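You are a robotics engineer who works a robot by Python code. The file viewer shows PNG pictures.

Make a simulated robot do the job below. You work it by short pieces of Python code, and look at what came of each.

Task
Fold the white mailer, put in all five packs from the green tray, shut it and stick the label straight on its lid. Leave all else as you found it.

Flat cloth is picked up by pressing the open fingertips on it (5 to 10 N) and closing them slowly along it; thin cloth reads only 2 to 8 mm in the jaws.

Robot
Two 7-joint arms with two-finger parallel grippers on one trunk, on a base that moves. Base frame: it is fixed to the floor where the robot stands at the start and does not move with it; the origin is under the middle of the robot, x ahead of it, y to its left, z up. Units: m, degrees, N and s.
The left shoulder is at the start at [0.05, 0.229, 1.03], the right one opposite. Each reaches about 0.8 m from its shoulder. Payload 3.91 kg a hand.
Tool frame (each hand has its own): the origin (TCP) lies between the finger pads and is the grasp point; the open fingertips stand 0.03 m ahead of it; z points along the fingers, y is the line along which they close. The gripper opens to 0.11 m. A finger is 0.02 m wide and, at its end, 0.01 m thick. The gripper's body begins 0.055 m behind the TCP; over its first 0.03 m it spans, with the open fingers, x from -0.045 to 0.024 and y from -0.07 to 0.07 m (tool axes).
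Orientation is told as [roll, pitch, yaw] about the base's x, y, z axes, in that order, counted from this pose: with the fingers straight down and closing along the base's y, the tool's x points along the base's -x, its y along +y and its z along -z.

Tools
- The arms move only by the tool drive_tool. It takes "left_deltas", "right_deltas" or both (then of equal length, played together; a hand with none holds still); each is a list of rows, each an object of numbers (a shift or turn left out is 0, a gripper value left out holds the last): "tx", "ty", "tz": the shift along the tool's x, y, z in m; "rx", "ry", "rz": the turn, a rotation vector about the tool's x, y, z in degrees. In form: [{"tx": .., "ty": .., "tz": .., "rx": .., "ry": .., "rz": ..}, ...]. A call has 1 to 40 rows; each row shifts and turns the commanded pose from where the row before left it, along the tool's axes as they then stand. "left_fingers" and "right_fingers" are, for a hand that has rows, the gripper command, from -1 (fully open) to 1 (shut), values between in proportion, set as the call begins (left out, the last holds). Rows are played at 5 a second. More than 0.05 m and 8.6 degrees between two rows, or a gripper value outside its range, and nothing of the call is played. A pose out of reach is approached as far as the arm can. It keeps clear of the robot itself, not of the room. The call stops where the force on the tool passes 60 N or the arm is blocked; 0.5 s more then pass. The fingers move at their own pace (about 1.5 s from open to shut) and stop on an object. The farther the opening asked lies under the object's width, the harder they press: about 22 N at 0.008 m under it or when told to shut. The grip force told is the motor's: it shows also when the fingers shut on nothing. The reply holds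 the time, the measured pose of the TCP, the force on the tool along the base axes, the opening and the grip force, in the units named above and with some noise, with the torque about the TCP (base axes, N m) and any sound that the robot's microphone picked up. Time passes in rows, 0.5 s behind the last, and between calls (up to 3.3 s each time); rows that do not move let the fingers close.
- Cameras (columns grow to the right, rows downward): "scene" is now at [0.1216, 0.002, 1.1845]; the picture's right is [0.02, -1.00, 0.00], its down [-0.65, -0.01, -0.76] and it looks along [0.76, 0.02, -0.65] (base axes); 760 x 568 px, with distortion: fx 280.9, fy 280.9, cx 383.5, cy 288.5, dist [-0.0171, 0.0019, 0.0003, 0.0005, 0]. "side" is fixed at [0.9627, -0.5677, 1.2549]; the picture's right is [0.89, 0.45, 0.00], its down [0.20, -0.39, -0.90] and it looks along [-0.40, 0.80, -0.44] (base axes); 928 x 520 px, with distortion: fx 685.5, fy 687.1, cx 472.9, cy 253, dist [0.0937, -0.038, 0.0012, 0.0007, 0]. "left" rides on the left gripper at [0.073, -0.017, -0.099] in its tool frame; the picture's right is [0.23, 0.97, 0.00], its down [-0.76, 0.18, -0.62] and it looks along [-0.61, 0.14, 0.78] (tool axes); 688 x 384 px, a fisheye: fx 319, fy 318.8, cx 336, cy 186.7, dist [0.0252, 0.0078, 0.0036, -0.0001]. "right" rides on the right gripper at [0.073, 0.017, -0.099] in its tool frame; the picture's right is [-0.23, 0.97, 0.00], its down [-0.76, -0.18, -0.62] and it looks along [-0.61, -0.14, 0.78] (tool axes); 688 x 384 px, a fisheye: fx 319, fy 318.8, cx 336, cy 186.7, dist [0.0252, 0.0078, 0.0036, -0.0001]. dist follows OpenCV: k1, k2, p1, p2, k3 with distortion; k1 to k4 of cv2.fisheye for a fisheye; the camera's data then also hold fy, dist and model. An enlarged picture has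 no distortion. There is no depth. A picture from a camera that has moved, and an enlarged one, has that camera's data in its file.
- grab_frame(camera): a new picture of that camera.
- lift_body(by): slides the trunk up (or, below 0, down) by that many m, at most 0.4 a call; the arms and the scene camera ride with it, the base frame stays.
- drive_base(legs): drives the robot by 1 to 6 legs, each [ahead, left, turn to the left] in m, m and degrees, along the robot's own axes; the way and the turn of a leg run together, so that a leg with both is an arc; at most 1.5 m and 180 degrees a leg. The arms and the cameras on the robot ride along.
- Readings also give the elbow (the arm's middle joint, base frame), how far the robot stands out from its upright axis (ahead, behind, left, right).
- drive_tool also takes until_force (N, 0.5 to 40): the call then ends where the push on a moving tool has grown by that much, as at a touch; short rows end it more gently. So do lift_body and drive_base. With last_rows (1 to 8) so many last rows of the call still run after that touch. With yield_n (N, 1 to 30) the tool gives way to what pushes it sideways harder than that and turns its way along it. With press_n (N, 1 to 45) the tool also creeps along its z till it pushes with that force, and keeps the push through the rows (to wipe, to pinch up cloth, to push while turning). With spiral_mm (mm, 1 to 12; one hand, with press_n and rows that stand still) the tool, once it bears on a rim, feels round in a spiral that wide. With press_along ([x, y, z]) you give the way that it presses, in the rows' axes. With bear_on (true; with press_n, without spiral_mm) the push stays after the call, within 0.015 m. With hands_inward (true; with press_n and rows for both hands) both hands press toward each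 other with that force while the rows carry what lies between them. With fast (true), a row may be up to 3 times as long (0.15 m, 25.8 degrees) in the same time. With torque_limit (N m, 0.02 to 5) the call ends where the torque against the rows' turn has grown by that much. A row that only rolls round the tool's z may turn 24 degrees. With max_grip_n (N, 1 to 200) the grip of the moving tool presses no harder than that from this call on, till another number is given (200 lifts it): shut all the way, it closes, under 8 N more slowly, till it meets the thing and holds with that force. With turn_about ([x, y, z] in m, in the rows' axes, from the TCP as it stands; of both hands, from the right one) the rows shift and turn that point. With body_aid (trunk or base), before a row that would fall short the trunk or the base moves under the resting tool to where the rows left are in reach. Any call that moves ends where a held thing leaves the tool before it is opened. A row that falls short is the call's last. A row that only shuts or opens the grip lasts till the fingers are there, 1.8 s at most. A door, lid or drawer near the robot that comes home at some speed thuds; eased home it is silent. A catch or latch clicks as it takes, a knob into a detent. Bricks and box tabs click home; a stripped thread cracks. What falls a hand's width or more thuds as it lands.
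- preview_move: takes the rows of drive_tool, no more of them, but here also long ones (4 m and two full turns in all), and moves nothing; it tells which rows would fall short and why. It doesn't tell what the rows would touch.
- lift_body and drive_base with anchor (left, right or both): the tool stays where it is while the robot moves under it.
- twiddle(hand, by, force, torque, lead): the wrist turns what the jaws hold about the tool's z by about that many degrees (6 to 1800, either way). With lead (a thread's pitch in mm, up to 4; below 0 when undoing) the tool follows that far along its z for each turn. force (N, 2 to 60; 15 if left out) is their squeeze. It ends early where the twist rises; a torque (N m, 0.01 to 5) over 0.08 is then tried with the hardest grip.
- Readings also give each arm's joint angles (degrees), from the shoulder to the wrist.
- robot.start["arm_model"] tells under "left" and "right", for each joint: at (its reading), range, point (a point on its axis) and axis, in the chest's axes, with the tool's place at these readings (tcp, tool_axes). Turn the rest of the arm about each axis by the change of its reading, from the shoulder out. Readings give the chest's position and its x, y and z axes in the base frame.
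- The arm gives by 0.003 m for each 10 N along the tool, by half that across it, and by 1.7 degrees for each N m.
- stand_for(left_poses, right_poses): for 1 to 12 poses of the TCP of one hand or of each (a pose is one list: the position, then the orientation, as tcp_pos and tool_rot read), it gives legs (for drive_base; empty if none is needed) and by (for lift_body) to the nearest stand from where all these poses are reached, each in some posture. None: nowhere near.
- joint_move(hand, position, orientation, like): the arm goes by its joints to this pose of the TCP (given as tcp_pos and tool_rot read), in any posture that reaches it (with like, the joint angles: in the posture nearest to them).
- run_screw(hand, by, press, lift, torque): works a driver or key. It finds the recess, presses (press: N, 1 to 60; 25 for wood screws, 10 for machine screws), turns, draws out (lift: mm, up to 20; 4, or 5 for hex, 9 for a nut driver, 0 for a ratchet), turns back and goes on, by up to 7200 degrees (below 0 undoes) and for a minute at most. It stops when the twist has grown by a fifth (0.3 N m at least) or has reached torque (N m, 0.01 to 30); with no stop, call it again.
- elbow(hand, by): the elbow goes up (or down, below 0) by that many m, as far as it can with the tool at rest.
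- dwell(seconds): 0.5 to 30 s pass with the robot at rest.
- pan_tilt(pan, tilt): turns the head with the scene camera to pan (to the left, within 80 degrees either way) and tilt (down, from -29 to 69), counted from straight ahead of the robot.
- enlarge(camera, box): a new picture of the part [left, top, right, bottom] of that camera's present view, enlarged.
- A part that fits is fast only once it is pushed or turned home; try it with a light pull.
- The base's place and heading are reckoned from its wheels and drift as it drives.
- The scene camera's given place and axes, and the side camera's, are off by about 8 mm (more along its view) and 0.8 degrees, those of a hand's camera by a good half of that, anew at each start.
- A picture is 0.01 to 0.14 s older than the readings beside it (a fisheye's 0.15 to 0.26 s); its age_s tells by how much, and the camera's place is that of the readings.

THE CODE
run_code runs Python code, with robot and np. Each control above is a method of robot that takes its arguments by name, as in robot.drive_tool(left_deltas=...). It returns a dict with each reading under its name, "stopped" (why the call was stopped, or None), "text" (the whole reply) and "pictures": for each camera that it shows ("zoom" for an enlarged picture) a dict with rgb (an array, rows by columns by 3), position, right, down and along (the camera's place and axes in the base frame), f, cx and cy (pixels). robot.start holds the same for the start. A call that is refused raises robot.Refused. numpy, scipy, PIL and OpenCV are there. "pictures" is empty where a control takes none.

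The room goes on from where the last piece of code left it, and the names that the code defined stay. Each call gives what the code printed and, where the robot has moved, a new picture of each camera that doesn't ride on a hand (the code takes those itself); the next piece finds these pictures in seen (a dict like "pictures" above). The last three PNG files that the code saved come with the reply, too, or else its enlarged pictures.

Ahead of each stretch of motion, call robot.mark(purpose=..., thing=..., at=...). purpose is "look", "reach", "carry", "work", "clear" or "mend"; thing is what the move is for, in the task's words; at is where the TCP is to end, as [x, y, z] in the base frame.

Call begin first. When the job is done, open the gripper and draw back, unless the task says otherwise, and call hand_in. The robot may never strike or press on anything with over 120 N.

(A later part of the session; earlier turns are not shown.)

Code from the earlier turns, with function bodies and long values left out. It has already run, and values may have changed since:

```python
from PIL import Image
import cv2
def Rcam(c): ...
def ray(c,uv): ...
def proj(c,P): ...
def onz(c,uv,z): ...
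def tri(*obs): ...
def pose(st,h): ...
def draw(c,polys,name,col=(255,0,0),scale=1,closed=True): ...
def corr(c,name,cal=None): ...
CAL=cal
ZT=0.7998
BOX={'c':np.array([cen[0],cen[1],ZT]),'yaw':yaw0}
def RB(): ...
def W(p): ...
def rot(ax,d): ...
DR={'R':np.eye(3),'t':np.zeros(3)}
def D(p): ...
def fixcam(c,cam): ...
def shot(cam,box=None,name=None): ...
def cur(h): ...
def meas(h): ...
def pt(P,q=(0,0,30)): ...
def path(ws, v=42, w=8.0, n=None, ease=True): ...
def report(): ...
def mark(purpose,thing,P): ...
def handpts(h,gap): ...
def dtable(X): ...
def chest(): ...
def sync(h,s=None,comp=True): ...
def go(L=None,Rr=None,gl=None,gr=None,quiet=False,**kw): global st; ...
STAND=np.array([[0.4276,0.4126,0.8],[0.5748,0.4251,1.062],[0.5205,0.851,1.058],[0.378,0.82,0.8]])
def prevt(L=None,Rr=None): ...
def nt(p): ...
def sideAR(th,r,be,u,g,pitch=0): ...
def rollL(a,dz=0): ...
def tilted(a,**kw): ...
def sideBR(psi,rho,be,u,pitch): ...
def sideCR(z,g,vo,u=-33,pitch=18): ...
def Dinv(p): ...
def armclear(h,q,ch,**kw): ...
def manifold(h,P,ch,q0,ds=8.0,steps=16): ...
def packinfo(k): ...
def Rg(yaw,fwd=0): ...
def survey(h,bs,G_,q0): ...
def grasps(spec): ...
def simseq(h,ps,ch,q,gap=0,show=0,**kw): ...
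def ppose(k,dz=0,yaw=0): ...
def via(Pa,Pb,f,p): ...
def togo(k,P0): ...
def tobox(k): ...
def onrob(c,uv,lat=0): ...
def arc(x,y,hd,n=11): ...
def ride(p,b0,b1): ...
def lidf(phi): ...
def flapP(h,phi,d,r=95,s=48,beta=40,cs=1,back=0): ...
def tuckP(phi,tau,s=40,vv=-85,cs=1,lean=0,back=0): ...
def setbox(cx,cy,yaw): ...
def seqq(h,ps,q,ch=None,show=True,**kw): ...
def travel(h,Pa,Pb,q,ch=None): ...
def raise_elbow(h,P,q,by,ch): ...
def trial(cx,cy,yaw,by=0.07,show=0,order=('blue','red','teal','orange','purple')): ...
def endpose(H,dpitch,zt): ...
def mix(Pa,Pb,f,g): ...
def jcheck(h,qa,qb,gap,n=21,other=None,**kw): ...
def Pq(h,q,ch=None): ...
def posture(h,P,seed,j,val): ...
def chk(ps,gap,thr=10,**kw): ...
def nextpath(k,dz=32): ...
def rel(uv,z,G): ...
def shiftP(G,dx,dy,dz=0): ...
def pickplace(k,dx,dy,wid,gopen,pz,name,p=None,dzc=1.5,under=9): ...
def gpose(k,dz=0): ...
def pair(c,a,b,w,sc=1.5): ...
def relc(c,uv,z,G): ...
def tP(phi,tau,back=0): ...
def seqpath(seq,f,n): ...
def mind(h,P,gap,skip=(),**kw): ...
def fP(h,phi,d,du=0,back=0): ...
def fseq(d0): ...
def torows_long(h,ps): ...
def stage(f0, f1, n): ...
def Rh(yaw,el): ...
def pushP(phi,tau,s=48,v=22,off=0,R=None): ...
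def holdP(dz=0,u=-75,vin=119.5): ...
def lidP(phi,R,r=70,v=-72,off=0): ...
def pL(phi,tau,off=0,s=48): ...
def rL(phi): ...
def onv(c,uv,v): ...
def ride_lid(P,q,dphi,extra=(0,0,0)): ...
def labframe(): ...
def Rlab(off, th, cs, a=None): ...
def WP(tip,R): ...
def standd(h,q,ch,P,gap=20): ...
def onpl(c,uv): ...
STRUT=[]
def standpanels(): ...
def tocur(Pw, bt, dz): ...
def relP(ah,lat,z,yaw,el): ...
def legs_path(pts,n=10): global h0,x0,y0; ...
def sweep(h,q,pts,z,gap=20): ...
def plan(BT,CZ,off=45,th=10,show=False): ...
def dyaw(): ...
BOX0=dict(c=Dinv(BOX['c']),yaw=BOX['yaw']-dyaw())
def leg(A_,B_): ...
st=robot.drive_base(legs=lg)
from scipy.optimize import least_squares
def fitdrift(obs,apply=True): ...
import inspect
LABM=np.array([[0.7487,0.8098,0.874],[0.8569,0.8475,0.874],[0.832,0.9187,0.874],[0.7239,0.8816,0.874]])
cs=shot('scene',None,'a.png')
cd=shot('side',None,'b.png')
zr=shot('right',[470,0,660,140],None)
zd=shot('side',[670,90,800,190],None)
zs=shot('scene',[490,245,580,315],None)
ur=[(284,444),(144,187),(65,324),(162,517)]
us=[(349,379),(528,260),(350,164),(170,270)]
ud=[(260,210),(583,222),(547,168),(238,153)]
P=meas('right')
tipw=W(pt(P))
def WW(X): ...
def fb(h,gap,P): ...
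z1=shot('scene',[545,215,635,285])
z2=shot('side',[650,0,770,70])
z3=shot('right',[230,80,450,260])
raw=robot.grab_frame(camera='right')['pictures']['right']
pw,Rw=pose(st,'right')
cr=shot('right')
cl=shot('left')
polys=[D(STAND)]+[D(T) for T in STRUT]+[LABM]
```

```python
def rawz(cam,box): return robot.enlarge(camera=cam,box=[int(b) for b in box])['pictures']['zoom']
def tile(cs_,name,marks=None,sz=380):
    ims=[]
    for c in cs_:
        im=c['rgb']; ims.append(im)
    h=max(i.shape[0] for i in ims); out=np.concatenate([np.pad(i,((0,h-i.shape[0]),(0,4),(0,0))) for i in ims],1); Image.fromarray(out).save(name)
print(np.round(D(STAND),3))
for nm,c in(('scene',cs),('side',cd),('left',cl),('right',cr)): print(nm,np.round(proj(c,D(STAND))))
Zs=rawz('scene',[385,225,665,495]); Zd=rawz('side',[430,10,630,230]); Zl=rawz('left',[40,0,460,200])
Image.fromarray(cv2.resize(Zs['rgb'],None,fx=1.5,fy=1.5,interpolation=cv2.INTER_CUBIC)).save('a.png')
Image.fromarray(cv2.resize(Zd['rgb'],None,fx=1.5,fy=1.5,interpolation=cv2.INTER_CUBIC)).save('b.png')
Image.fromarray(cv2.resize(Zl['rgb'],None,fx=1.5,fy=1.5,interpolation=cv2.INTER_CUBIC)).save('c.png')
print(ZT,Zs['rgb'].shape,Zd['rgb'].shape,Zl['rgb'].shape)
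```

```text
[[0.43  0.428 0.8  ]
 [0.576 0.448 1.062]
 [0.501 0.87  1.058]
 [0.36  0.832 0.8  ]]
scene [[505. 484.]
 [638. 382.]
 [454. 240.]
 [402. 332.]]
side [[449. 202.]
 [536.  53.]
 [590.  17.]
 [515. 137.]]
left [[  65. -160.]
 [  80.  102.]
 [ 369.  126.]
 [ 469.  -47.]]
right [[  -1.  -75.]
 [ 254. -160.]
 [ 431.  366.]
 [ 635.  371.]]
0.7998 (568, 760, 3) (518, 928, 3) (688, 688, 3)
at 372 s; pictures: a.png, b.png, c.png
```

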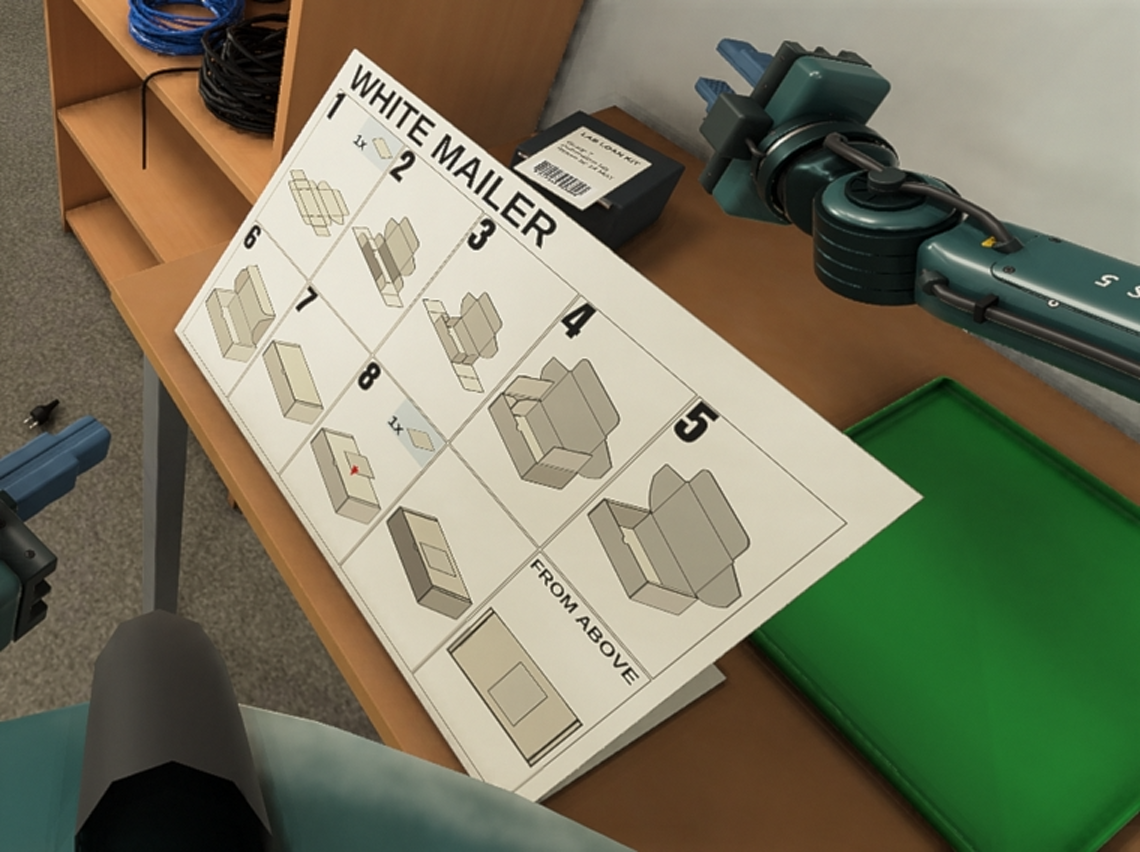

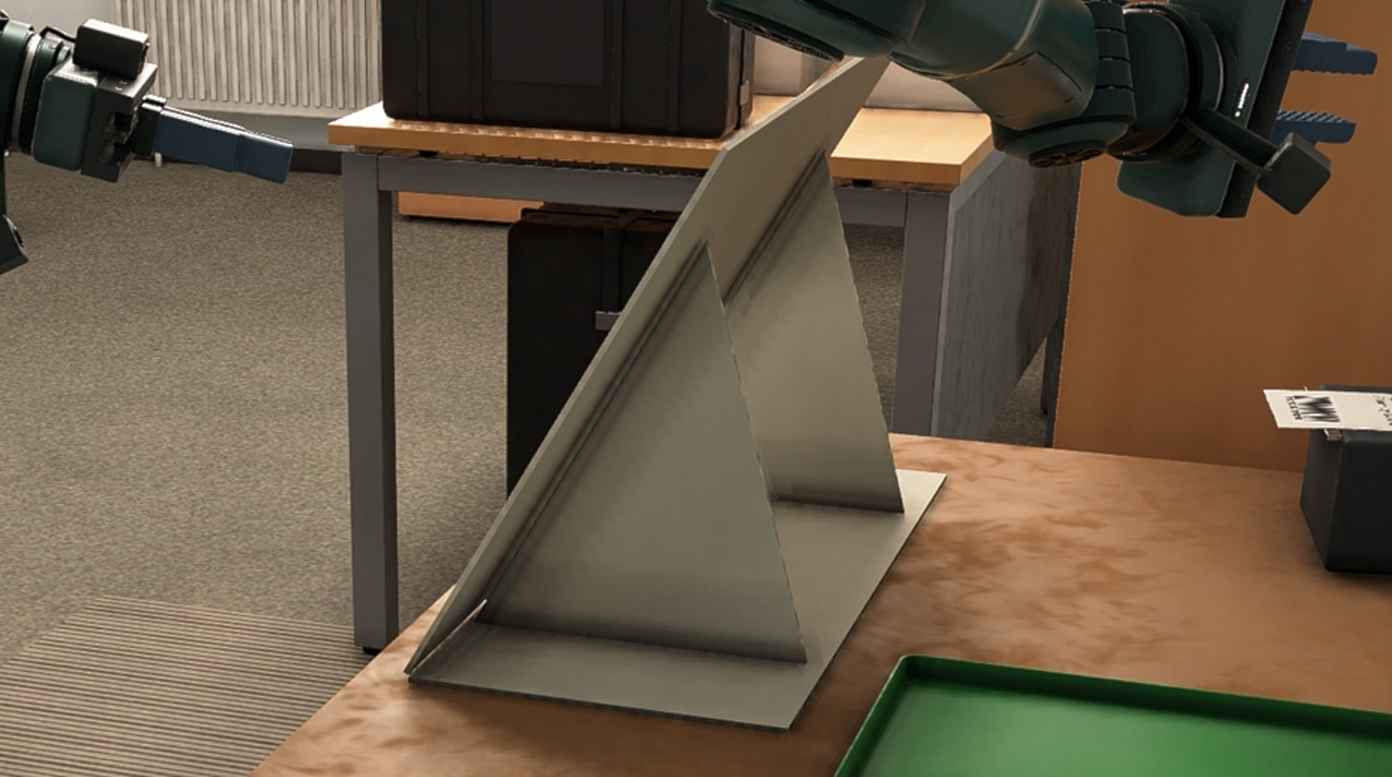

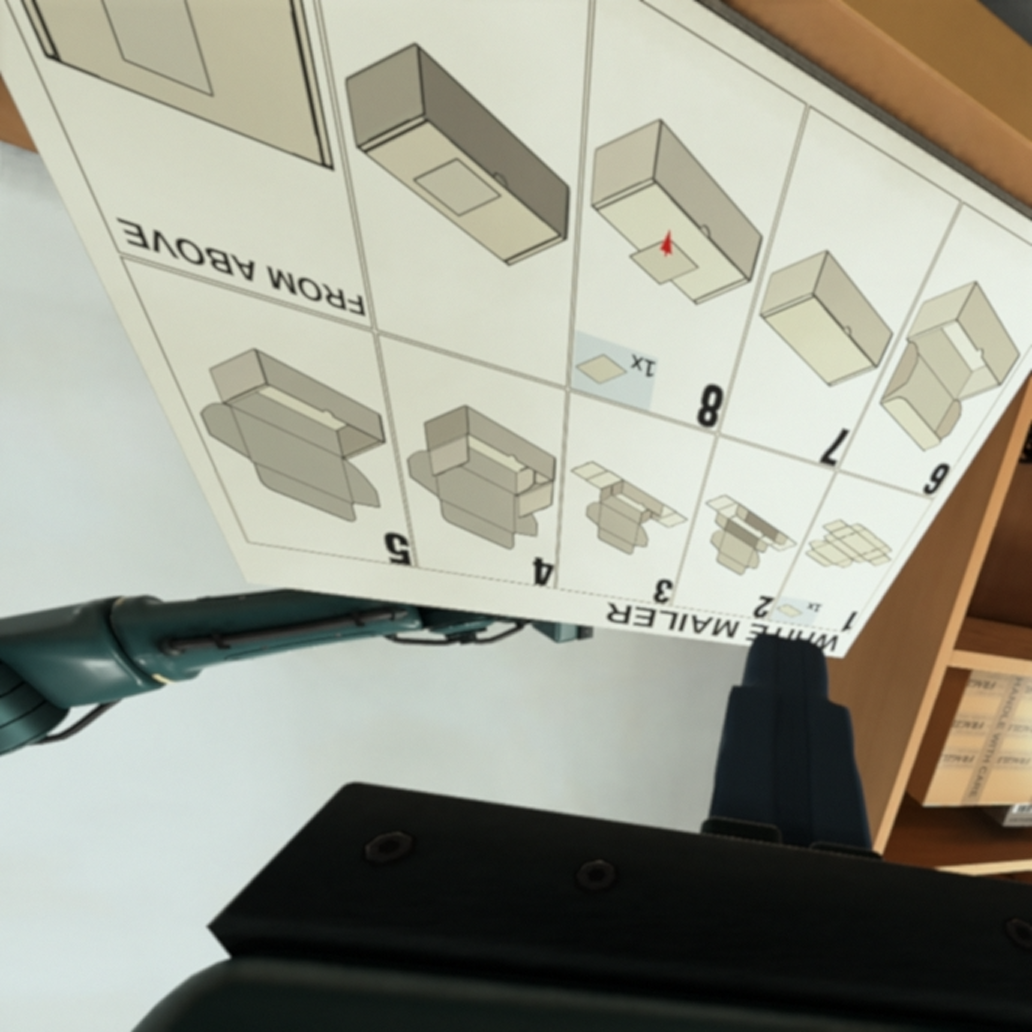

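```python
Rzr=rawz('right',[470,0,660,140]); Rzd=rawz('side',[670,90,800,190]); Rzs=rawz('scene',[490,245,580,315])
Rz1=rawz('scene',[545,215,635,285]); Rz2=rawz('side',[650,0,770,70]); Rz3=rawz('right',[230,80,450,260]); Rr_=robot.grab_frame(camera='right')['pictures']['right']
def u15(u,s=1.5): return (np.array(u,float)+0.5)/s-0.5
pR,RR_=pose(st,'right'); pL,RL_=pose(st,'left')
def tp(p,R,x): return p+R@np.array(x)/1000
print('y sign up?',RR_[:,1])
OBS=[] # (cam name, cam, point key, uv, sigma px)
for i in range(4):
    OBS+=[('right',Rzr,'l%d'%i,ur[i],2),('scene',Rzs,'l%d'%i,us[i],2),('side',Rzd,'l%d'%i,ud[i],2)]
OBS+=[('scene',Zs,'tr',u15((923,497)),1),('side',Zd,'tr',u15((722,148)),2),('left',Zl,'tr',u15((247,581)),1.5),
      ('scene',Zs,'tl',u15((355,49)),1),('left',Zl,'tl',u15((843,658)),1),
      ('scene',Zs,'br',u15((725,681)),1.5),('side',Zd,'br',u15((790,727)),1.5),
      ('side',Zd,'bl',u15((947,475)),1.5),('right',Rr_,'bl',u15((999,401),1.6),1)]
for k,a,b in(('g1',(541,550),(376,331)),('g2',(450,441),(568,390)),('g3',(374,355),(717,433)),('g4',(310,280),(838,470)),('g5',(846,523),(247,542))):
    OBS+=[('scene',Zs,k,u15(a),1),('left',Zl,k,u15(b),1)]
FIX={'fa':tp(pR,RR_,(-10,-11,30)),'fb':tp(pR,RR_,(-10,11,30)),'fc':tp(pR,RR_,(10,-11,30)),'fd':tp(pR,RR_,(10,11,30))}
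for k in FIX: print(k,np.round(proj(corr(Rz1,'scene'),FIX[k])),np.round(proj(fixcam(Rz2,'side'),FIX[k])),np.round(proj(corr(Rz3,'right'),FIX[k])))
for x in((10,0,30),(-10,0,30),(10,10,30),(10,-10,30),(-10,10,30),(-10,-10,30)):
    p=tp(pL,RL_,x); print(x,np.round(proj(corr(Zs,'scene'),p)*1.5),np.round(proj(fixcam(Zd,'side'),p)*1.5),np.round(proj(corr(Zl,'left'),p)*1.5))
```

```text
y sign up? [-0.1621 -0.0603 -0.9849]
fa [[252. 212.]] [[467. 189.]] [[285. 324.]]
fb [[213. 279.]] [[437. 284.]] [[420. 297.]]
fc [[321. 224.]] [[537. 210.]] [[250. 215.]]
fd [[281. 291.]] [[506. 306.]] [[396. 183.]]
(10, 0, 30) [[ 94. 449.]] [[273. 178.]] [[791. 635.]]
(-10, 0, 30) [[100. 424.]] [[281. 142.]] [[776. 697.]]
(10, 10, 30) [[ 82. 438.]] [[274. 175.]] [[828. 643.]]
(10, -10, 30) [[106. 460.]] [[271. 182.]] [[754. 627.]]
(-10, 10, 30) [[ 88. 413.]] [[282. 139.]] [[809. 703.]]
(-10, -10, 30) [[112. 435.]] [[279. 145.]] [[741. 690.]]
at 372 s; pictures: 820_zoom.png, 821_zoom.png, 822_zoom.png
```

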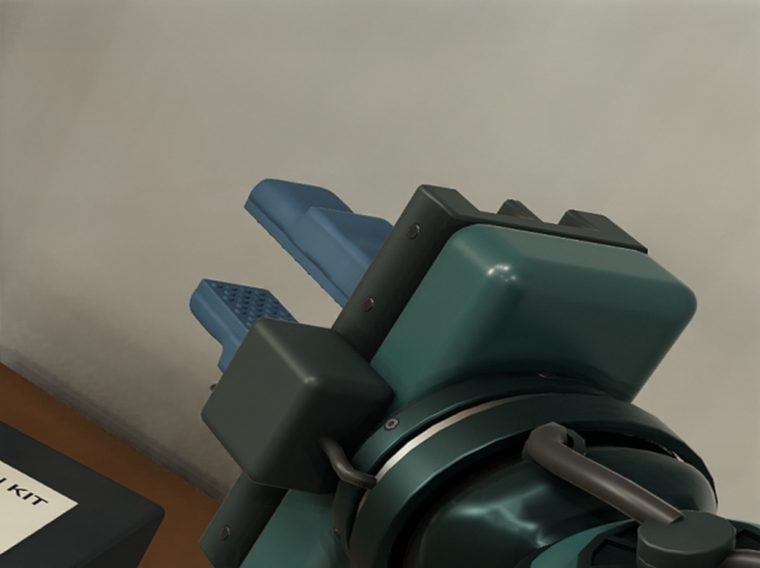

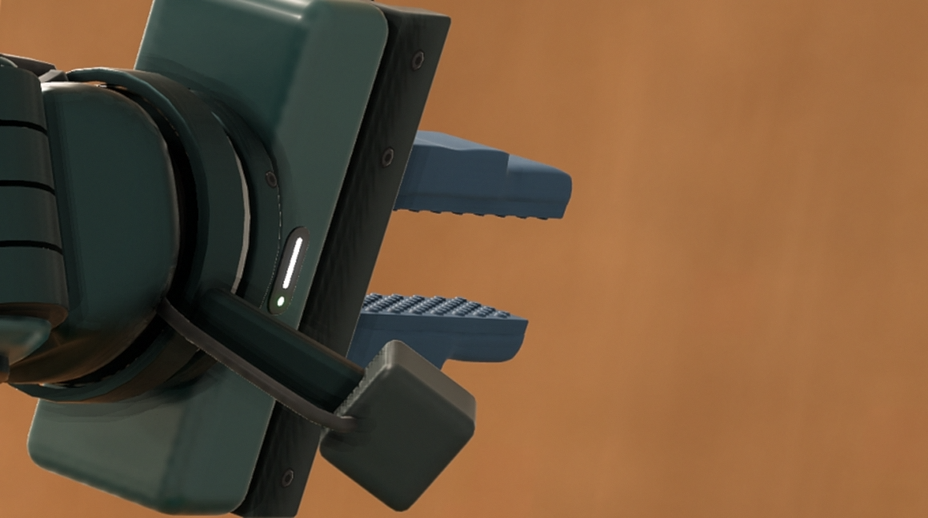

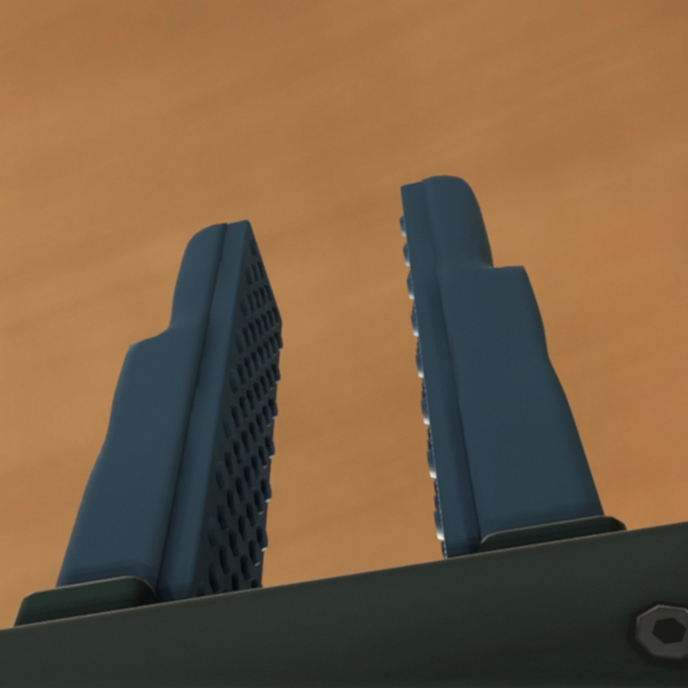

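```python
FIX['la']=tp(pL,RL_,(-10,0,30)); FIX['lb']=tp(pL,RL_,(10,0,30)); FIX['lc']=tp(pL,RL_,(-10,-10,29))
OB2=OBS+[('scene',Rz1,'fa',(245,206),3),('scene',Rz1,'fb',(204,280),3),('side',Rz2,'fc',(564,217),4),('side',Rz2,'fd',(527,320),4),
  ('right',Rz3,'fc',(248,221),4),('right',Rz3,'fd',(401,185),4),('right',Rz3,'fa',(283,330),6),
  ('side',Zd,'la',u15((294,146)),2),('side',Zd,'lb',u15((285,182)),2),('scene',Zs,'lc',u15((111,432)),2),('left',Zl,'lb',u15((790,634)),3)]
def BA(OB,FIX,extra=None,sig=None,verbose=True):
    keys=sorted({o[2] for o in OB if o[2] not in FIX}); cams=['scene','side','left','right']
    init=[]
    for k in keys:
        init.append(tri(*[(fixcam(o[1],o[0]),o[3]) for o in OB if o[2]==k])[0])
    def camx(x,nm,c):
        i=cams.index(nm); d=corr(c,nm,{nm:x[6*i:6*i+6]})
        if nm=='side':
            Rz=rot('z',x[26]); c0=np.array([0.7,0.6,0]); d['position']=Rz@(D(d['position'])-c0)+c0+np.r_[x[24:26],0]
            for k in('right','down','along'): d[k]=Rz@DR['R']@d[k]
        return d
    sig=sig or {'scene':(0.005,0.008),'side':(0.003,0.003),'left':(0.003,0.006),'right':(0.003,0.006)}
    def f(x):
        Pn={k:x[27+3*i:30+3*i] for i,k in enumerate(keys)}; Pn.update(FIX); out=[]
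        for nm,c,k,uv,s in OB: out+=list((proj(camx(x,nm,c),Pn[k])[0]-uv)/s)
        for i,nm in enumerate(cams):
            e=x[6*i:6*i+6]-(CAL[nm] if nm=='side' else 0.5*CAL[nm]); out+=list(e[:3]/sig[nm][0])+list(e[3:]/sig[nm][1])
        out+=[x[24]/0.03,x[25]/0.03,x[26]/2]
        if extra: out+=extra(Pn)
        return np.array(out)
    x0=np.r_[np.concatenate([CAL[n] for n in cams]),0,0,0,np.ravel(init)]
    s=least_squares(f,x0,x_scale=0.01); x=s.x; Pn={k:x[27+3*i:30+3*i] for i,k in enumerate(keys)}
    if verbose:
        for i,nm in enumerate(cams): print(nm,np.round(x[6*i:6*i+3]*1000,1),np.round(np.degrees(x[6*i+3:6*i+6]),2),' was',np.round(CAL[nm][:3]*1000,1),np.round(np.degrees(CAL[nm][3:]),2))
        print('drift',np.round(x[24:27],4),'cost',round(2*s.cost,1))
        print([(o[0][:2],o[2],np.round(s.fun[2*i:2*i+2],1).tolist()) for i,o in enumerate(OB) if np.abs(s.fun[2*i:2*i+2]).max()>1.2])
        for k in keys: print(k,np.round(Pn[k],4))
    return x,Pn
def ex(Pn):
    z=[Pn['l%d'%i][2] for i in range(4)]
    return [(zz-np.mean(z))/0.0005 for zz in z]+[(Pn['br'][2]-ZT-0.002)/0.002,(Pn['bl'][2]-ZT-0.002)/0.002,(Pn['tr'][2]-Pn['tl'][2])/0.001]
xba,Pba=BA(OB2,FIX,ex)
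Q=np.array([Pba['l%d'%i] for i in range(4)]); print([round(np.linalg.norm(Q[i]-Q[(i+1)%4])*1000,1) for i in range(4)])
```

```text
scene [  6.    4.9 -17.1] [ 0.78 -1.37  0.7 ]  was [ -0.5   3.9 -11.1] [ 0.5  -0.72  0.33]
side [ 2.2  3.3 -1.1] [-0.26 -0.   -0.01]  was [ 2.3  2.9 -1.2] [-0.37 -0.05  0.1 ]
left [ 0.3  0.3 -0.2] [ 0.7  -1.07 -0.36]  was [ 0.5 -0.3  0.7] [-0.03 -0.28 -0.01]
right [-0.6  5.1 -5.9] [ 1.24 -0.02 -0.75]  was [-0.2  1.4  4.2] [ 0.08 -0.25  0.1 ]
drift [-0.0066 -0.0055 -0.2484] cost 139.3
[('si', 'l0', [-0.3, -1.5]), ('ri', 'l1', [-0.0, -2.0]), ('sc', 'l1', [-1.2, -0.8]), ('ri', 'l3', [-1.6, 0.2]), ('sc', 'l3', [-0.1, 1.5]), ('le', 'tl', [-1.3, -0.4]), ('sc', 'br', [1.0, -2.1]), ('si', 'br', [-1.4, 1.2]), ('si', 'bl', [1.3, 1.5]), ('ri', 'bl', [-0.7, 1.4]), ('sc', 'fa', [1.3, 1.5]), ('sc', 'fb', [2.4, -0.8]), ('si', 'fc', [0.4, 1.3]), ('si', 'fd', [1.8, -0.6]), ('ri', 'fc', [2.5, 0.4]), ('ri', 'fd', [-1.9, 2.6]), ('sc', 'lc', [0.1, 1.3]), ('le', 'lb', [2.2, 1.5])]
bl [0.545  0.8626 0.8019]
br [0.6118 0.4518 0.8031]
g1 [0.4779 0.5189 0.923 ]
g2 [0.4665 0.6004 0.923 ]
g3 [0.4534 0.6811 0.9218]
g4 [0.4407 0.7636 0.9216]
g5 [0.553  0.4491 1.039 ]
l0 [0.743  0.8082 0.8766]
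l1 [0.8503 0.8467 0.8767]
l2 [0.8265 0.9173 0.8766]
l3 [0.7185 0.8789 0.8767]
tl [0.5059 0.8624 1.0645]
tr [0.5713 0.4424 1.0649]
[np.float64(114.0), np.float64(74.5), np.float64(114.6), np.float64(74.8)]
at 372 s; pictures: none, as the robot has not moved
```

```python
Rz=rot('z',xba[26]); c0=np.array([0.7,0.6,0]); DR['R']=Rz@DR['R']; DR['t']=Rz@(DR['t']-c0)+c0+np.r_[xba[24:26],0]
print(BOX0,BOX)
BOX['c']=D(BOX0['c']); BOX['yaw']=BOX0['yaw']+dyaw()
STAND=np.array(STAND,float); STAND[1]=Dinv(Pba['tr']); STAND[2]=Dinv(Pba['tl'])
LAB0=Dinv(Q)
print(np.round(D(STAND),3)); print([np.round(D(T),3) for T in STRUT])
F0,a_,b_=labframe(); print(F0,a_,np.degrees(np.arctan2(a_[1],a_[0])))
qR=np.array(st['right_joint angles']); qL=np.array(st['left_joint angles']); cp,cR=chest()
for dz in(0,-0.05,-0.1,-0.13,-0.15,-0.17):
    ch=(cp+[0,0,dz],cR); PRr=Pq('right',qR,ch); PLl=Pq('left',qL,ch)
    print(dz,'R',standd('right',qR,ch,PRr,22),armclear('right',qR,ch),'L',standd('left',qL,ch,PLl,0),armclear('left',qL,ch),np.round(W(pt(PRr)),3))
```

```text
{'c': array([ 0.782 , -0.0901,  0.7998]), 'yaw': np.float64(-11.781906339115718)} {'c': array([ 0.8079, -0.0571,  0.7998]), 'yaw': np.float64(-9.00698315266467)}
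[[0.422 0.424 0.8  ]
 [0.571 0.442 1.065]
 [0.506 0.862 1.064]
 [0.355 0.828 0.8  ]]
[array([[0.409, 0.503, 0.8  ],
       [0.587, 0.533, 0.802],
       [0.526, 0.518, 1.01 ]]), array([[0.368, 0.748, 0.8  ],
       [0.546, 0.777, 0.802],
       [0.485, 0.763, 1.01 ]])]
[0.7308 0.8435 0.8766] [0.9416 0.3368 0.0002] 19.679841315200154
0 R 51 (67, 305, 241) L 226 (390, 791, 373) [0.765 0.763 1.058]
-0.05 R 52 (52, 265, 191) L 202 (365, 782, 344) [0.765 0.763 1.008]
-0.1 R 58 (58, 230, 141) L 177 (343, 776, 320) [0.765 0.763 0.958]
-0.13 R 62 (70, 210, 111) L 165 (332, 774, 308) [0.765 0.763 0.928]
-0.15 R 56 (79, 198, 91) L 159 (326, 773, 302) [0.765 0.763 0.908]
-0.17 R 50 (73, 188, 71) L 154 (321, 773, 296) [0.765 0.763 0.888]
at 372 s; pictures: none, as the robot has not moved
```

```python
def LT(a,b,z,off=45,th=10):
    F0,a_,b_=labframe(); a_=a_*[1,1,0]; a_/=np.linalg.norm(a_); b_=np.cross([0,0,1],a_)
    return WP(F0+(a*a_+b*b_+np.array([0,0,z]))/1000,Rlab(off,th,-1,a_))
def labc(p):
    F0,a_,b_=labframe(); d=(np.array(p)-F0)*1000; return np.round([d@a_,d@b_,d[2]],1)
print(labc(W(pt(cur('right')))))
for dz in(-0.14,-0.15,-0.16):
    ch=(cp+[0,0,dz],cR); P0=Pq('right',qR,ch)
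    pre=LT(-17,-36,5); gp=LT(13,-6,0)
    ps=path([P0,pre],v=15)+path([pre,gp],v=8)+path([gp,LT(8,-6,40,45,20),LT(8,-10,90,45,20)],v=15)
    print(dz,labc(W(pt(P0)))); q=simseq('right',ps,ch,qR,30,show=3)
```

```text
[  4.5 -88.2 181.4]
-0.14 [  4.8 -87.   41.5]
    0 [-171  814  114] [ 53  61 -72  82 -32 -29  30] [  0  62  54 206  97]
    3 [-197  834   92] [ 53  55 -73  77 -34 -32  30] [  0  67  42 222  75]
    6 [-209  848   81] [ 53  51 -73  74 -35 -32  30] [  0  70  40 234  64]
    9 [-203  868   79] [ 54  47 -72  66 -37 -28  32] [  0  64  44 251  62]
    12 [-198  885   77] [ 55  44 -71  60 -40 -25  34] [  0  58  42 268  60]
    15 [-202  883  108] [ 64  49 -80  67 -15 -26  22] [  0  65  37 273 112]
    18 [-202  881  147] [ 72  52 -85  72  -1 -27  14] [  0  62  34 280 157]
  end [ 75  53 -87  74   3 -28  11] err 0.0 margin 58 stand 33 box 206 table 60
-0.15 [  4.8 -87.   31.5]
    0 [-171  814  105] [ 53  61 -72  82 -32 -29  30] [  0  62  52 201  88]
    3 [-197  834   90] [ 54  55 -73  78 -32 -32  28] [  0  66  41 218  72]
    6 [-209  848   81] [ 54  52 -73  75 -33 -32  28] [  0  69  41 230  64]
    9 [-203  868   79] [ 55  48 -73  68 -34 -29  30] [  0  66  44 247  62]
    12 [-198  885   77] [ 57  45 -72  61 -37 -26  31] [  0  59  45 263  60]
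    15 [-202  883  108] [ 66  49 -80  68 -12 -26  20] [  0  66  41 269 112]
    18 [-202  881  147] [ 73  52 -85  73   1 -28  12] [  0  62  36 276 157]
  end [ 76  54 -87  75   6 -28   9] err 0.0 margin 59 stand 36 box 201 table 60
-0.16 [  4.8 -87.   21.5]
    0 [-171  814   97] [ 54  61 -72  82 -31 -29  29] [  0  62  49 196  79]
    3 [-197  834   87] [ 55  56 -73  79 -30 -32  27] [  0  65  40 213  70]
    6 [-209  848   81] [ 55  53 -74  76 -30 -33  27] [  0  68  41 226  64]
    9 [-203  868   79] [ 57  49 -73  69 -32 -29  28] [  0  67  45 243  62]
    12 [-198  885   77] [ 58  46 -73  63 -34 -26  29] [  0  61  46 259  60]
    15 [-202  883  108] [ 67  50 -81  69 -10 -27  18] [  0  66  44 265 112]
    18 [-202  881  147] [ 74  53 -85  74   4 -28  10] [  0  62  38 272 157]
  end [ 77  54 -87  75   8 -29   7] err 0.0 margin 60 stand 38 box 196 table 60
at 372 s; pictures: none, as the robot has not moved
```

```python
mark('reach','label',LT(13,-6,0))
st=robot.lift_body(by=-0.15); sync('left'); sync('right'); report()
print(labc(W(pt(cur('right')))), st['chest position'], st['robot x, y, heading'])
cr=shot('right'); LABQ=D(LAB0)
draw(cr,[LABQ],'a.png',scale=1.6)
zr2=shot('right',[280,0,560,200]); draw(zr2,[LABQ],'b.png',scale=1.3)
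zd2=shot('side',[660,70,800,190]); draw(zd2,[LABQ]+fb('right',22,meas('right')),'c.png')
```

```text
t 374.9 stopped: None
left tcp [-690.7  563.2   58.4] tip [-668.   581.2   50.6] err [0. 0. 0.] 0.0 F [0.1 0.1 0.4] M [ 0.01 -0.02 -0.01] gap 0.0001 grip 15.6 q [ 38  52 -86 131 -33 -36  81]
right tcp [-172.4  780.4  111.4] tip [-164.7  809.1  107.8] err [0. 0. 0.] 0.0 F [0.1 0.1 0.5] M [-0.01  0.01 -0.02] gap 0.022 grip 0.0 q [ 54  62 -72  82 -32 -29  30]
   | stops so far: 2, the hardest at 79 N
[  5.8 -88.6  30.9] [0.1462, 0.2403, 1.1205] [0.1503, 0.2394, 73.7]
at 375 s; pictures: scene, side, a.png, b.png, c.png
```

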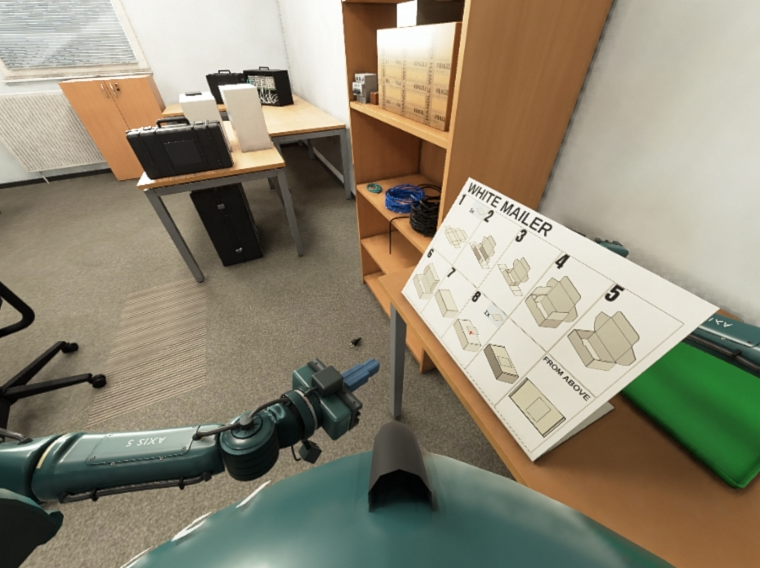

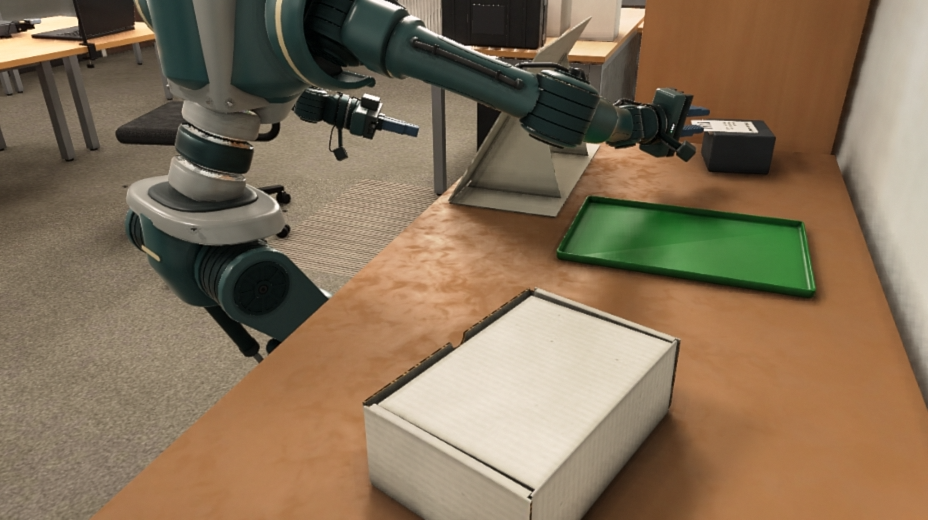

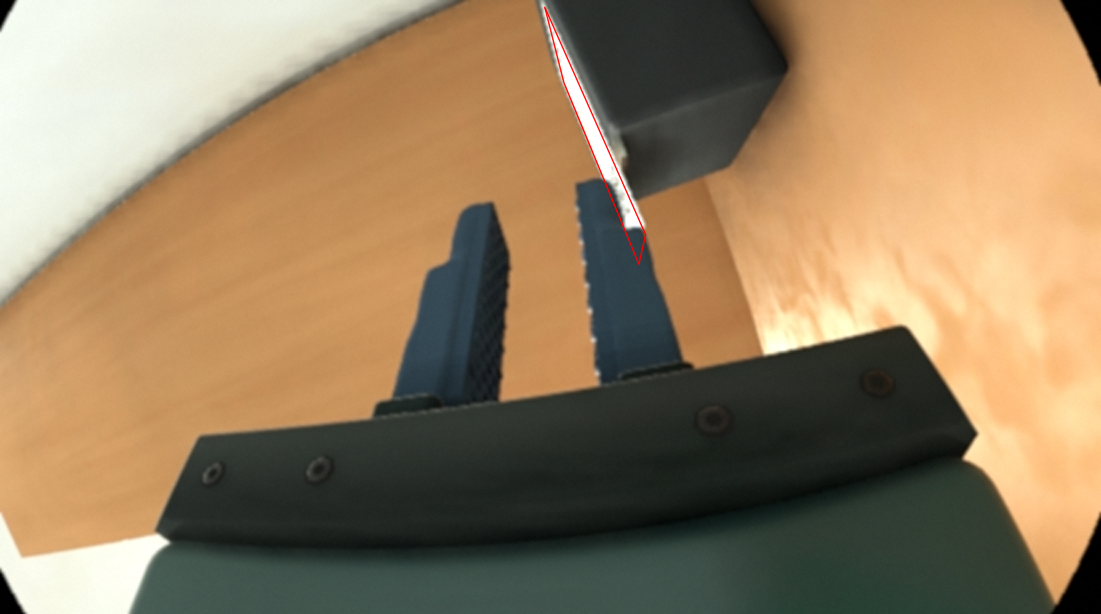

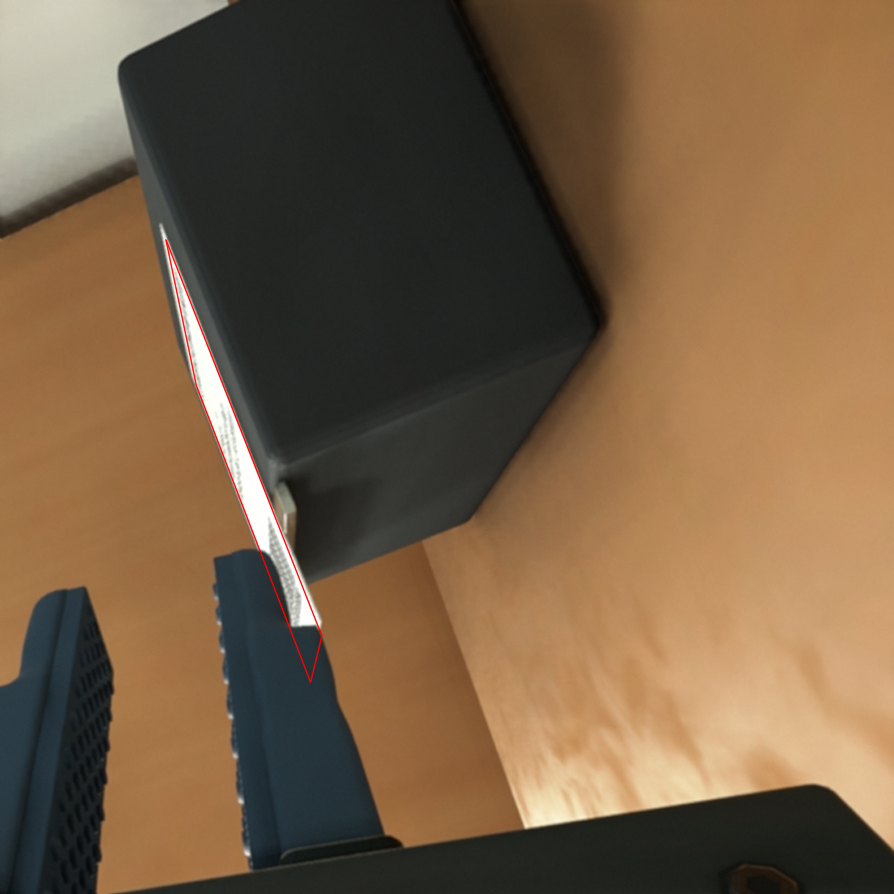

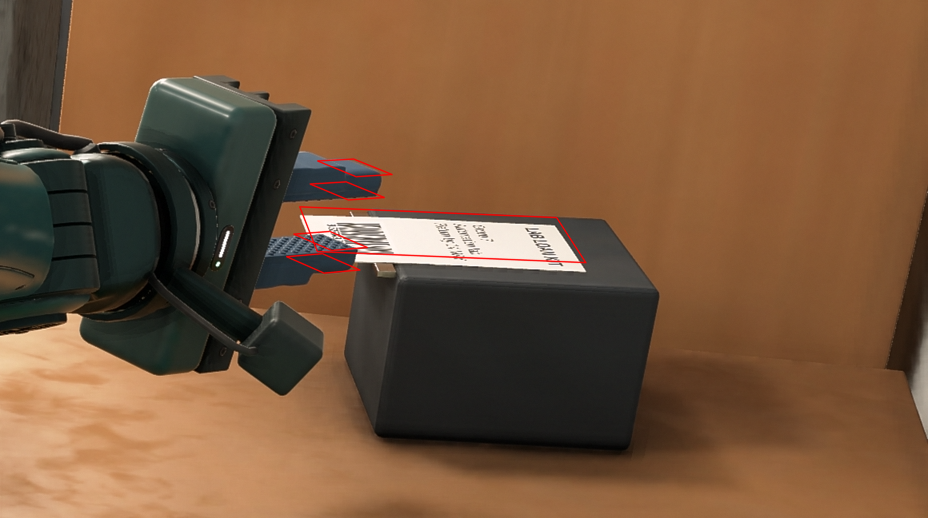

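```python
for nm,u in(('FR',(320,623)),('BR',(162,225)),('bar',(294,513)),('bar0',(285,484))):
    u=u15(u,1.3); d=ray(zr2,u)[0]; o=labc(zr2['position']); F0,a_,b_=labframe(); dd=np.array([d@a_,d@b_,d[2]])
    print(nm,[np.round(o+dd*(bb-o[1])/dd[1],1).tolist() for bb in(-30,-37.5,-45,-52)])
# overhang from the earlier head camera view
for nm,u in(('FR',(349,379)),('FL',(170,270)),('barR',(417,373)),('barRback',(430,363)),('barL',(181,234))):
    print(nm,labc(np.ravel(onz(zs,u,0.874 if nm[0]=='F' else 0.872))))
print(tri((zr,ur[0]),(zr2,u15((320,623),1.3))),tri((zr,ur[1]),(zr2,u15((162,225),1.3))))
print([labc(tri((zr,ur[i]),(zr2,u15(u,1.3)))[0]) for i,u in((0,(320,623)),(1,(162,225)))], labc(tri((zr,(286,362)),(zr2,u15((294,513),1.3)))[0]))
```

```text
FR [[4.2, -30.0, -1.7], [2.7, -37.5, -0.8], [1.1, -45.0, 0.2], [-0.3, -52.0, 1.0]]
BR [[123.7, -30.0, -1.3], [117.6, -37.5, -0.3], [111.5, -45.0, 0.6], [105.9, -52.0, 1.4]]
bar [[33.5, -30.0, -5.7], [30.9, -37.5, -4.6], [28.2, -45.0, -3.5], [25.8, -52.0, -2.5]]
bar0 [[41.7, -30.0, -6.3], [38.7, -37.5, -5.2], [35.8, -45.0, -4.1], [33.0, -52.0, -3.1]]
FR [  5.2 -37.8  -2.6]
FL [ 6.1 37.9 -2.6]
barR [ 30.2 -49.5  -4.6]
barRback [ 38.9 -49.2  -4.6]
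barL [30.7 50.1 -4.6]
(array([0.7399, 0.8253, 0.874 ]), array([0.0037, 0.0037])) (array([0.8501, 0.8585, 0.8762]), array([0.0074, 0.0074]))
[array([  2.4, -20.3,  -2.6]), array([117.4, -26.1,  -0.5])] [ 27.5 -33.3  -4.7]
at 375 s; pictures: none, as the robot has not moved
```

```python
gp=LT(15.5,-6,1.2)
ps=path([cur('right'),LT(-9,-55,9),LT(-8,-31,3),gp],v=14)
print([labc(W(pt(p))).tolist() for p in ps])
simseq('right',ps,chest(),np.array(st['right_joint angles']),28)
r=prevt(None,ps)
mark('reach','label',gp)
go(None,ps,gr=27)
print(labc(W(pt(meas('right')))))
LABQ=D(LAB0)+labframe()[1]*0.003
zr3=shot('right',[260,0,500,200]); draw(zr3,[LABQ],'b.png',scale=1.3)
zd3=shot('side',[660,80,780,180]); draw(zd3,[],'c.png')
```

```text
[[2.2, -84.1, 26.7], [-3.1, -74.9, 19.5], [-7.0, -64.4, 13.2], [-9.4, -52.7, 8.2], [-10.2, -40.3, 4.7], [-6.5, -28.3, 2.7], [1.0, -17.7, 1.7], [10.6, -9.1, 1.2], [15.5, -6.0, 1.2]]
  end [ 57  44 -72  60 -37 -25  32] err 0.0 margin 58 stand 40 box 199 table 61
preview: every row is in reach
t 377.2 stopped: None
left tcp [-690.5  563.2   57.9] tip [-667.8  581.2   50.1] err [ 0.2  0.  -0.5] 0.0 F [ 0.5 -0.6 -0.8] M [ 0.    0.   -0.02] gap 0.0001 grip 15.5 q [ 38  52 -86 131 -33 -36  81]
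right tcp [-206.  857.   81.] tip [-198.   885.7   77.4] err [-1.8 -0.5 -0.7] 0.3 F [ 0.3  0.  -0.1] M [ 0.   -0.02 -0.02] gap 0.0272 grip 0.1 q [ 56  44 -71  61 -38 -25  31]
   | right joints allow a turn about the tool's z of: [360.0, -250.0]
   | stops so far: 2, the hardest at 79 N
[13.6 -5.5  0.6]
at 377 s; pictures: scene, side, b.png, c.png
```

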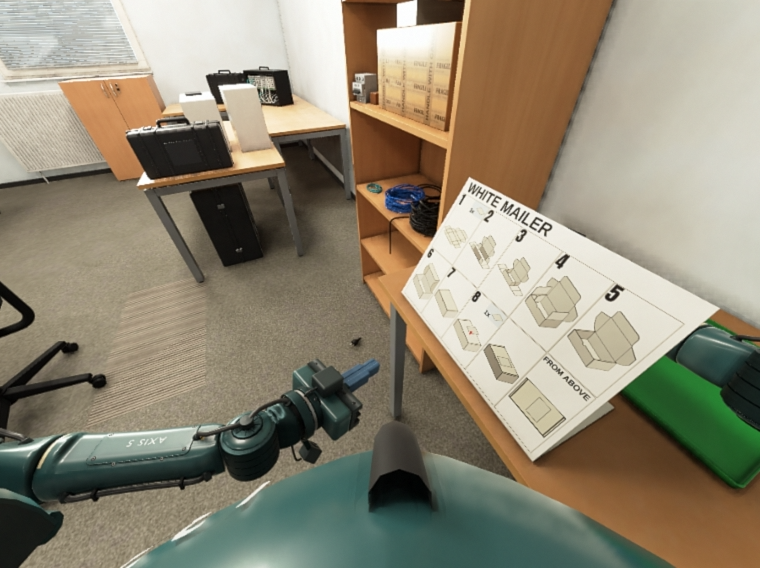

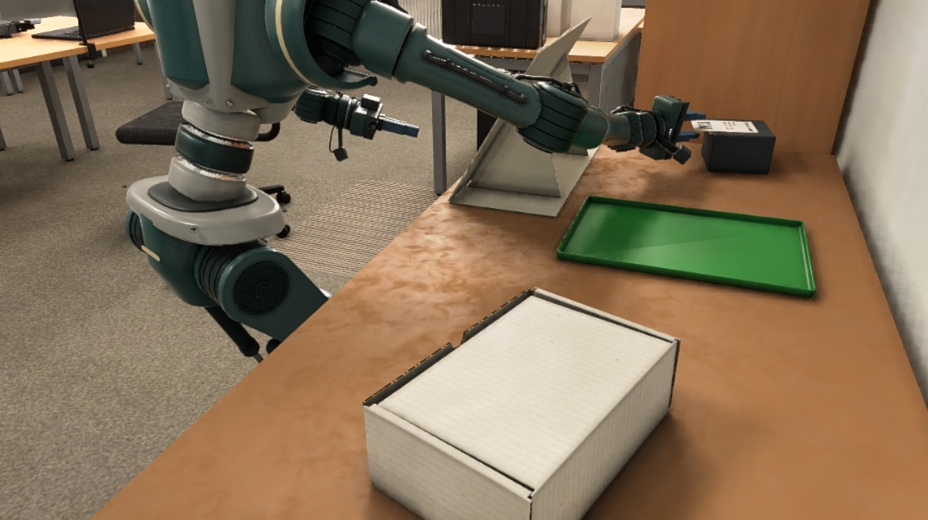

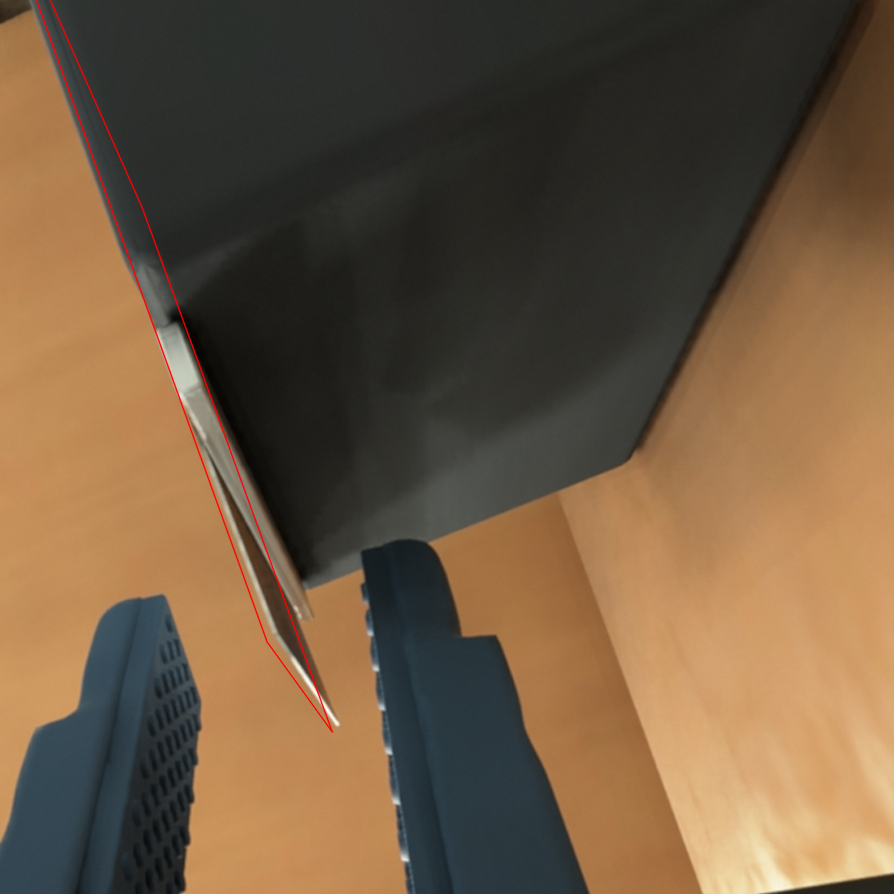

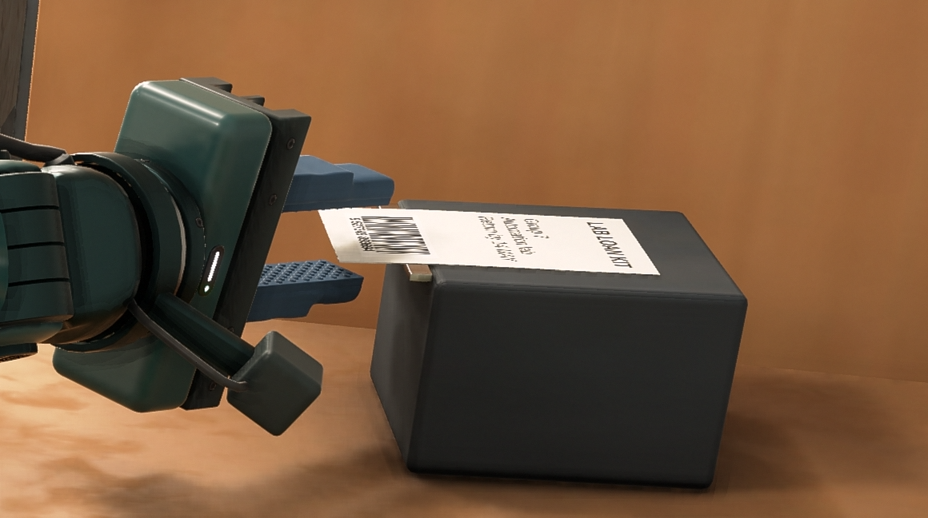

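```python
gp2=LT(19,-6,1.3)
mark('reach','label',gp2)
go(None,[gp2,gp2,gp2,gp2],gr=0)
print(labc(W(pt(meas('right')))))
zr4=shot('right',[260,0,500,200]); draw(zr4,[],'b.png',scale=1.3)
zd4=shot('side',[660,80,780,180]); draw(zd4,[],'c.png')
```

```text
t 378.1 stopped: None
left tcp [-690.6  563.    57.9] tip [-667.9  580.9   50.1] err [ 0.1 -0.2 -0.5] 0.1 F [0.1 0.1 0.8] M [ 0.   -0.01  0.02] gap 0.0001 grip 15.9 q [ 37  52 -86 131 -33 -36  81]
right tcp [-202.6  859.8   84. ] tip [-194.4  888.5   80.4] err [-1.5  0.7  2.2] 0.4 F [ 0.6 -0.5  2.5] M [ 0.05 -0.07  0.  ] gap 0.0005 grip 22.1 q [ 56  44 -70  60 -38 -25  31]
   | left_mean force: [-0.2, 0.26, 0.12]
   | right_mean force: [0.09, -0.75, 2.08]
   | right joints allow a turn about the tool's z of: [360.0, -250.0]
   | stops so far: 2, the hardest at 79 N
[18.2 -4.8  3.6]
at 378 s; pictures: scene, side, b.png, c.png
```

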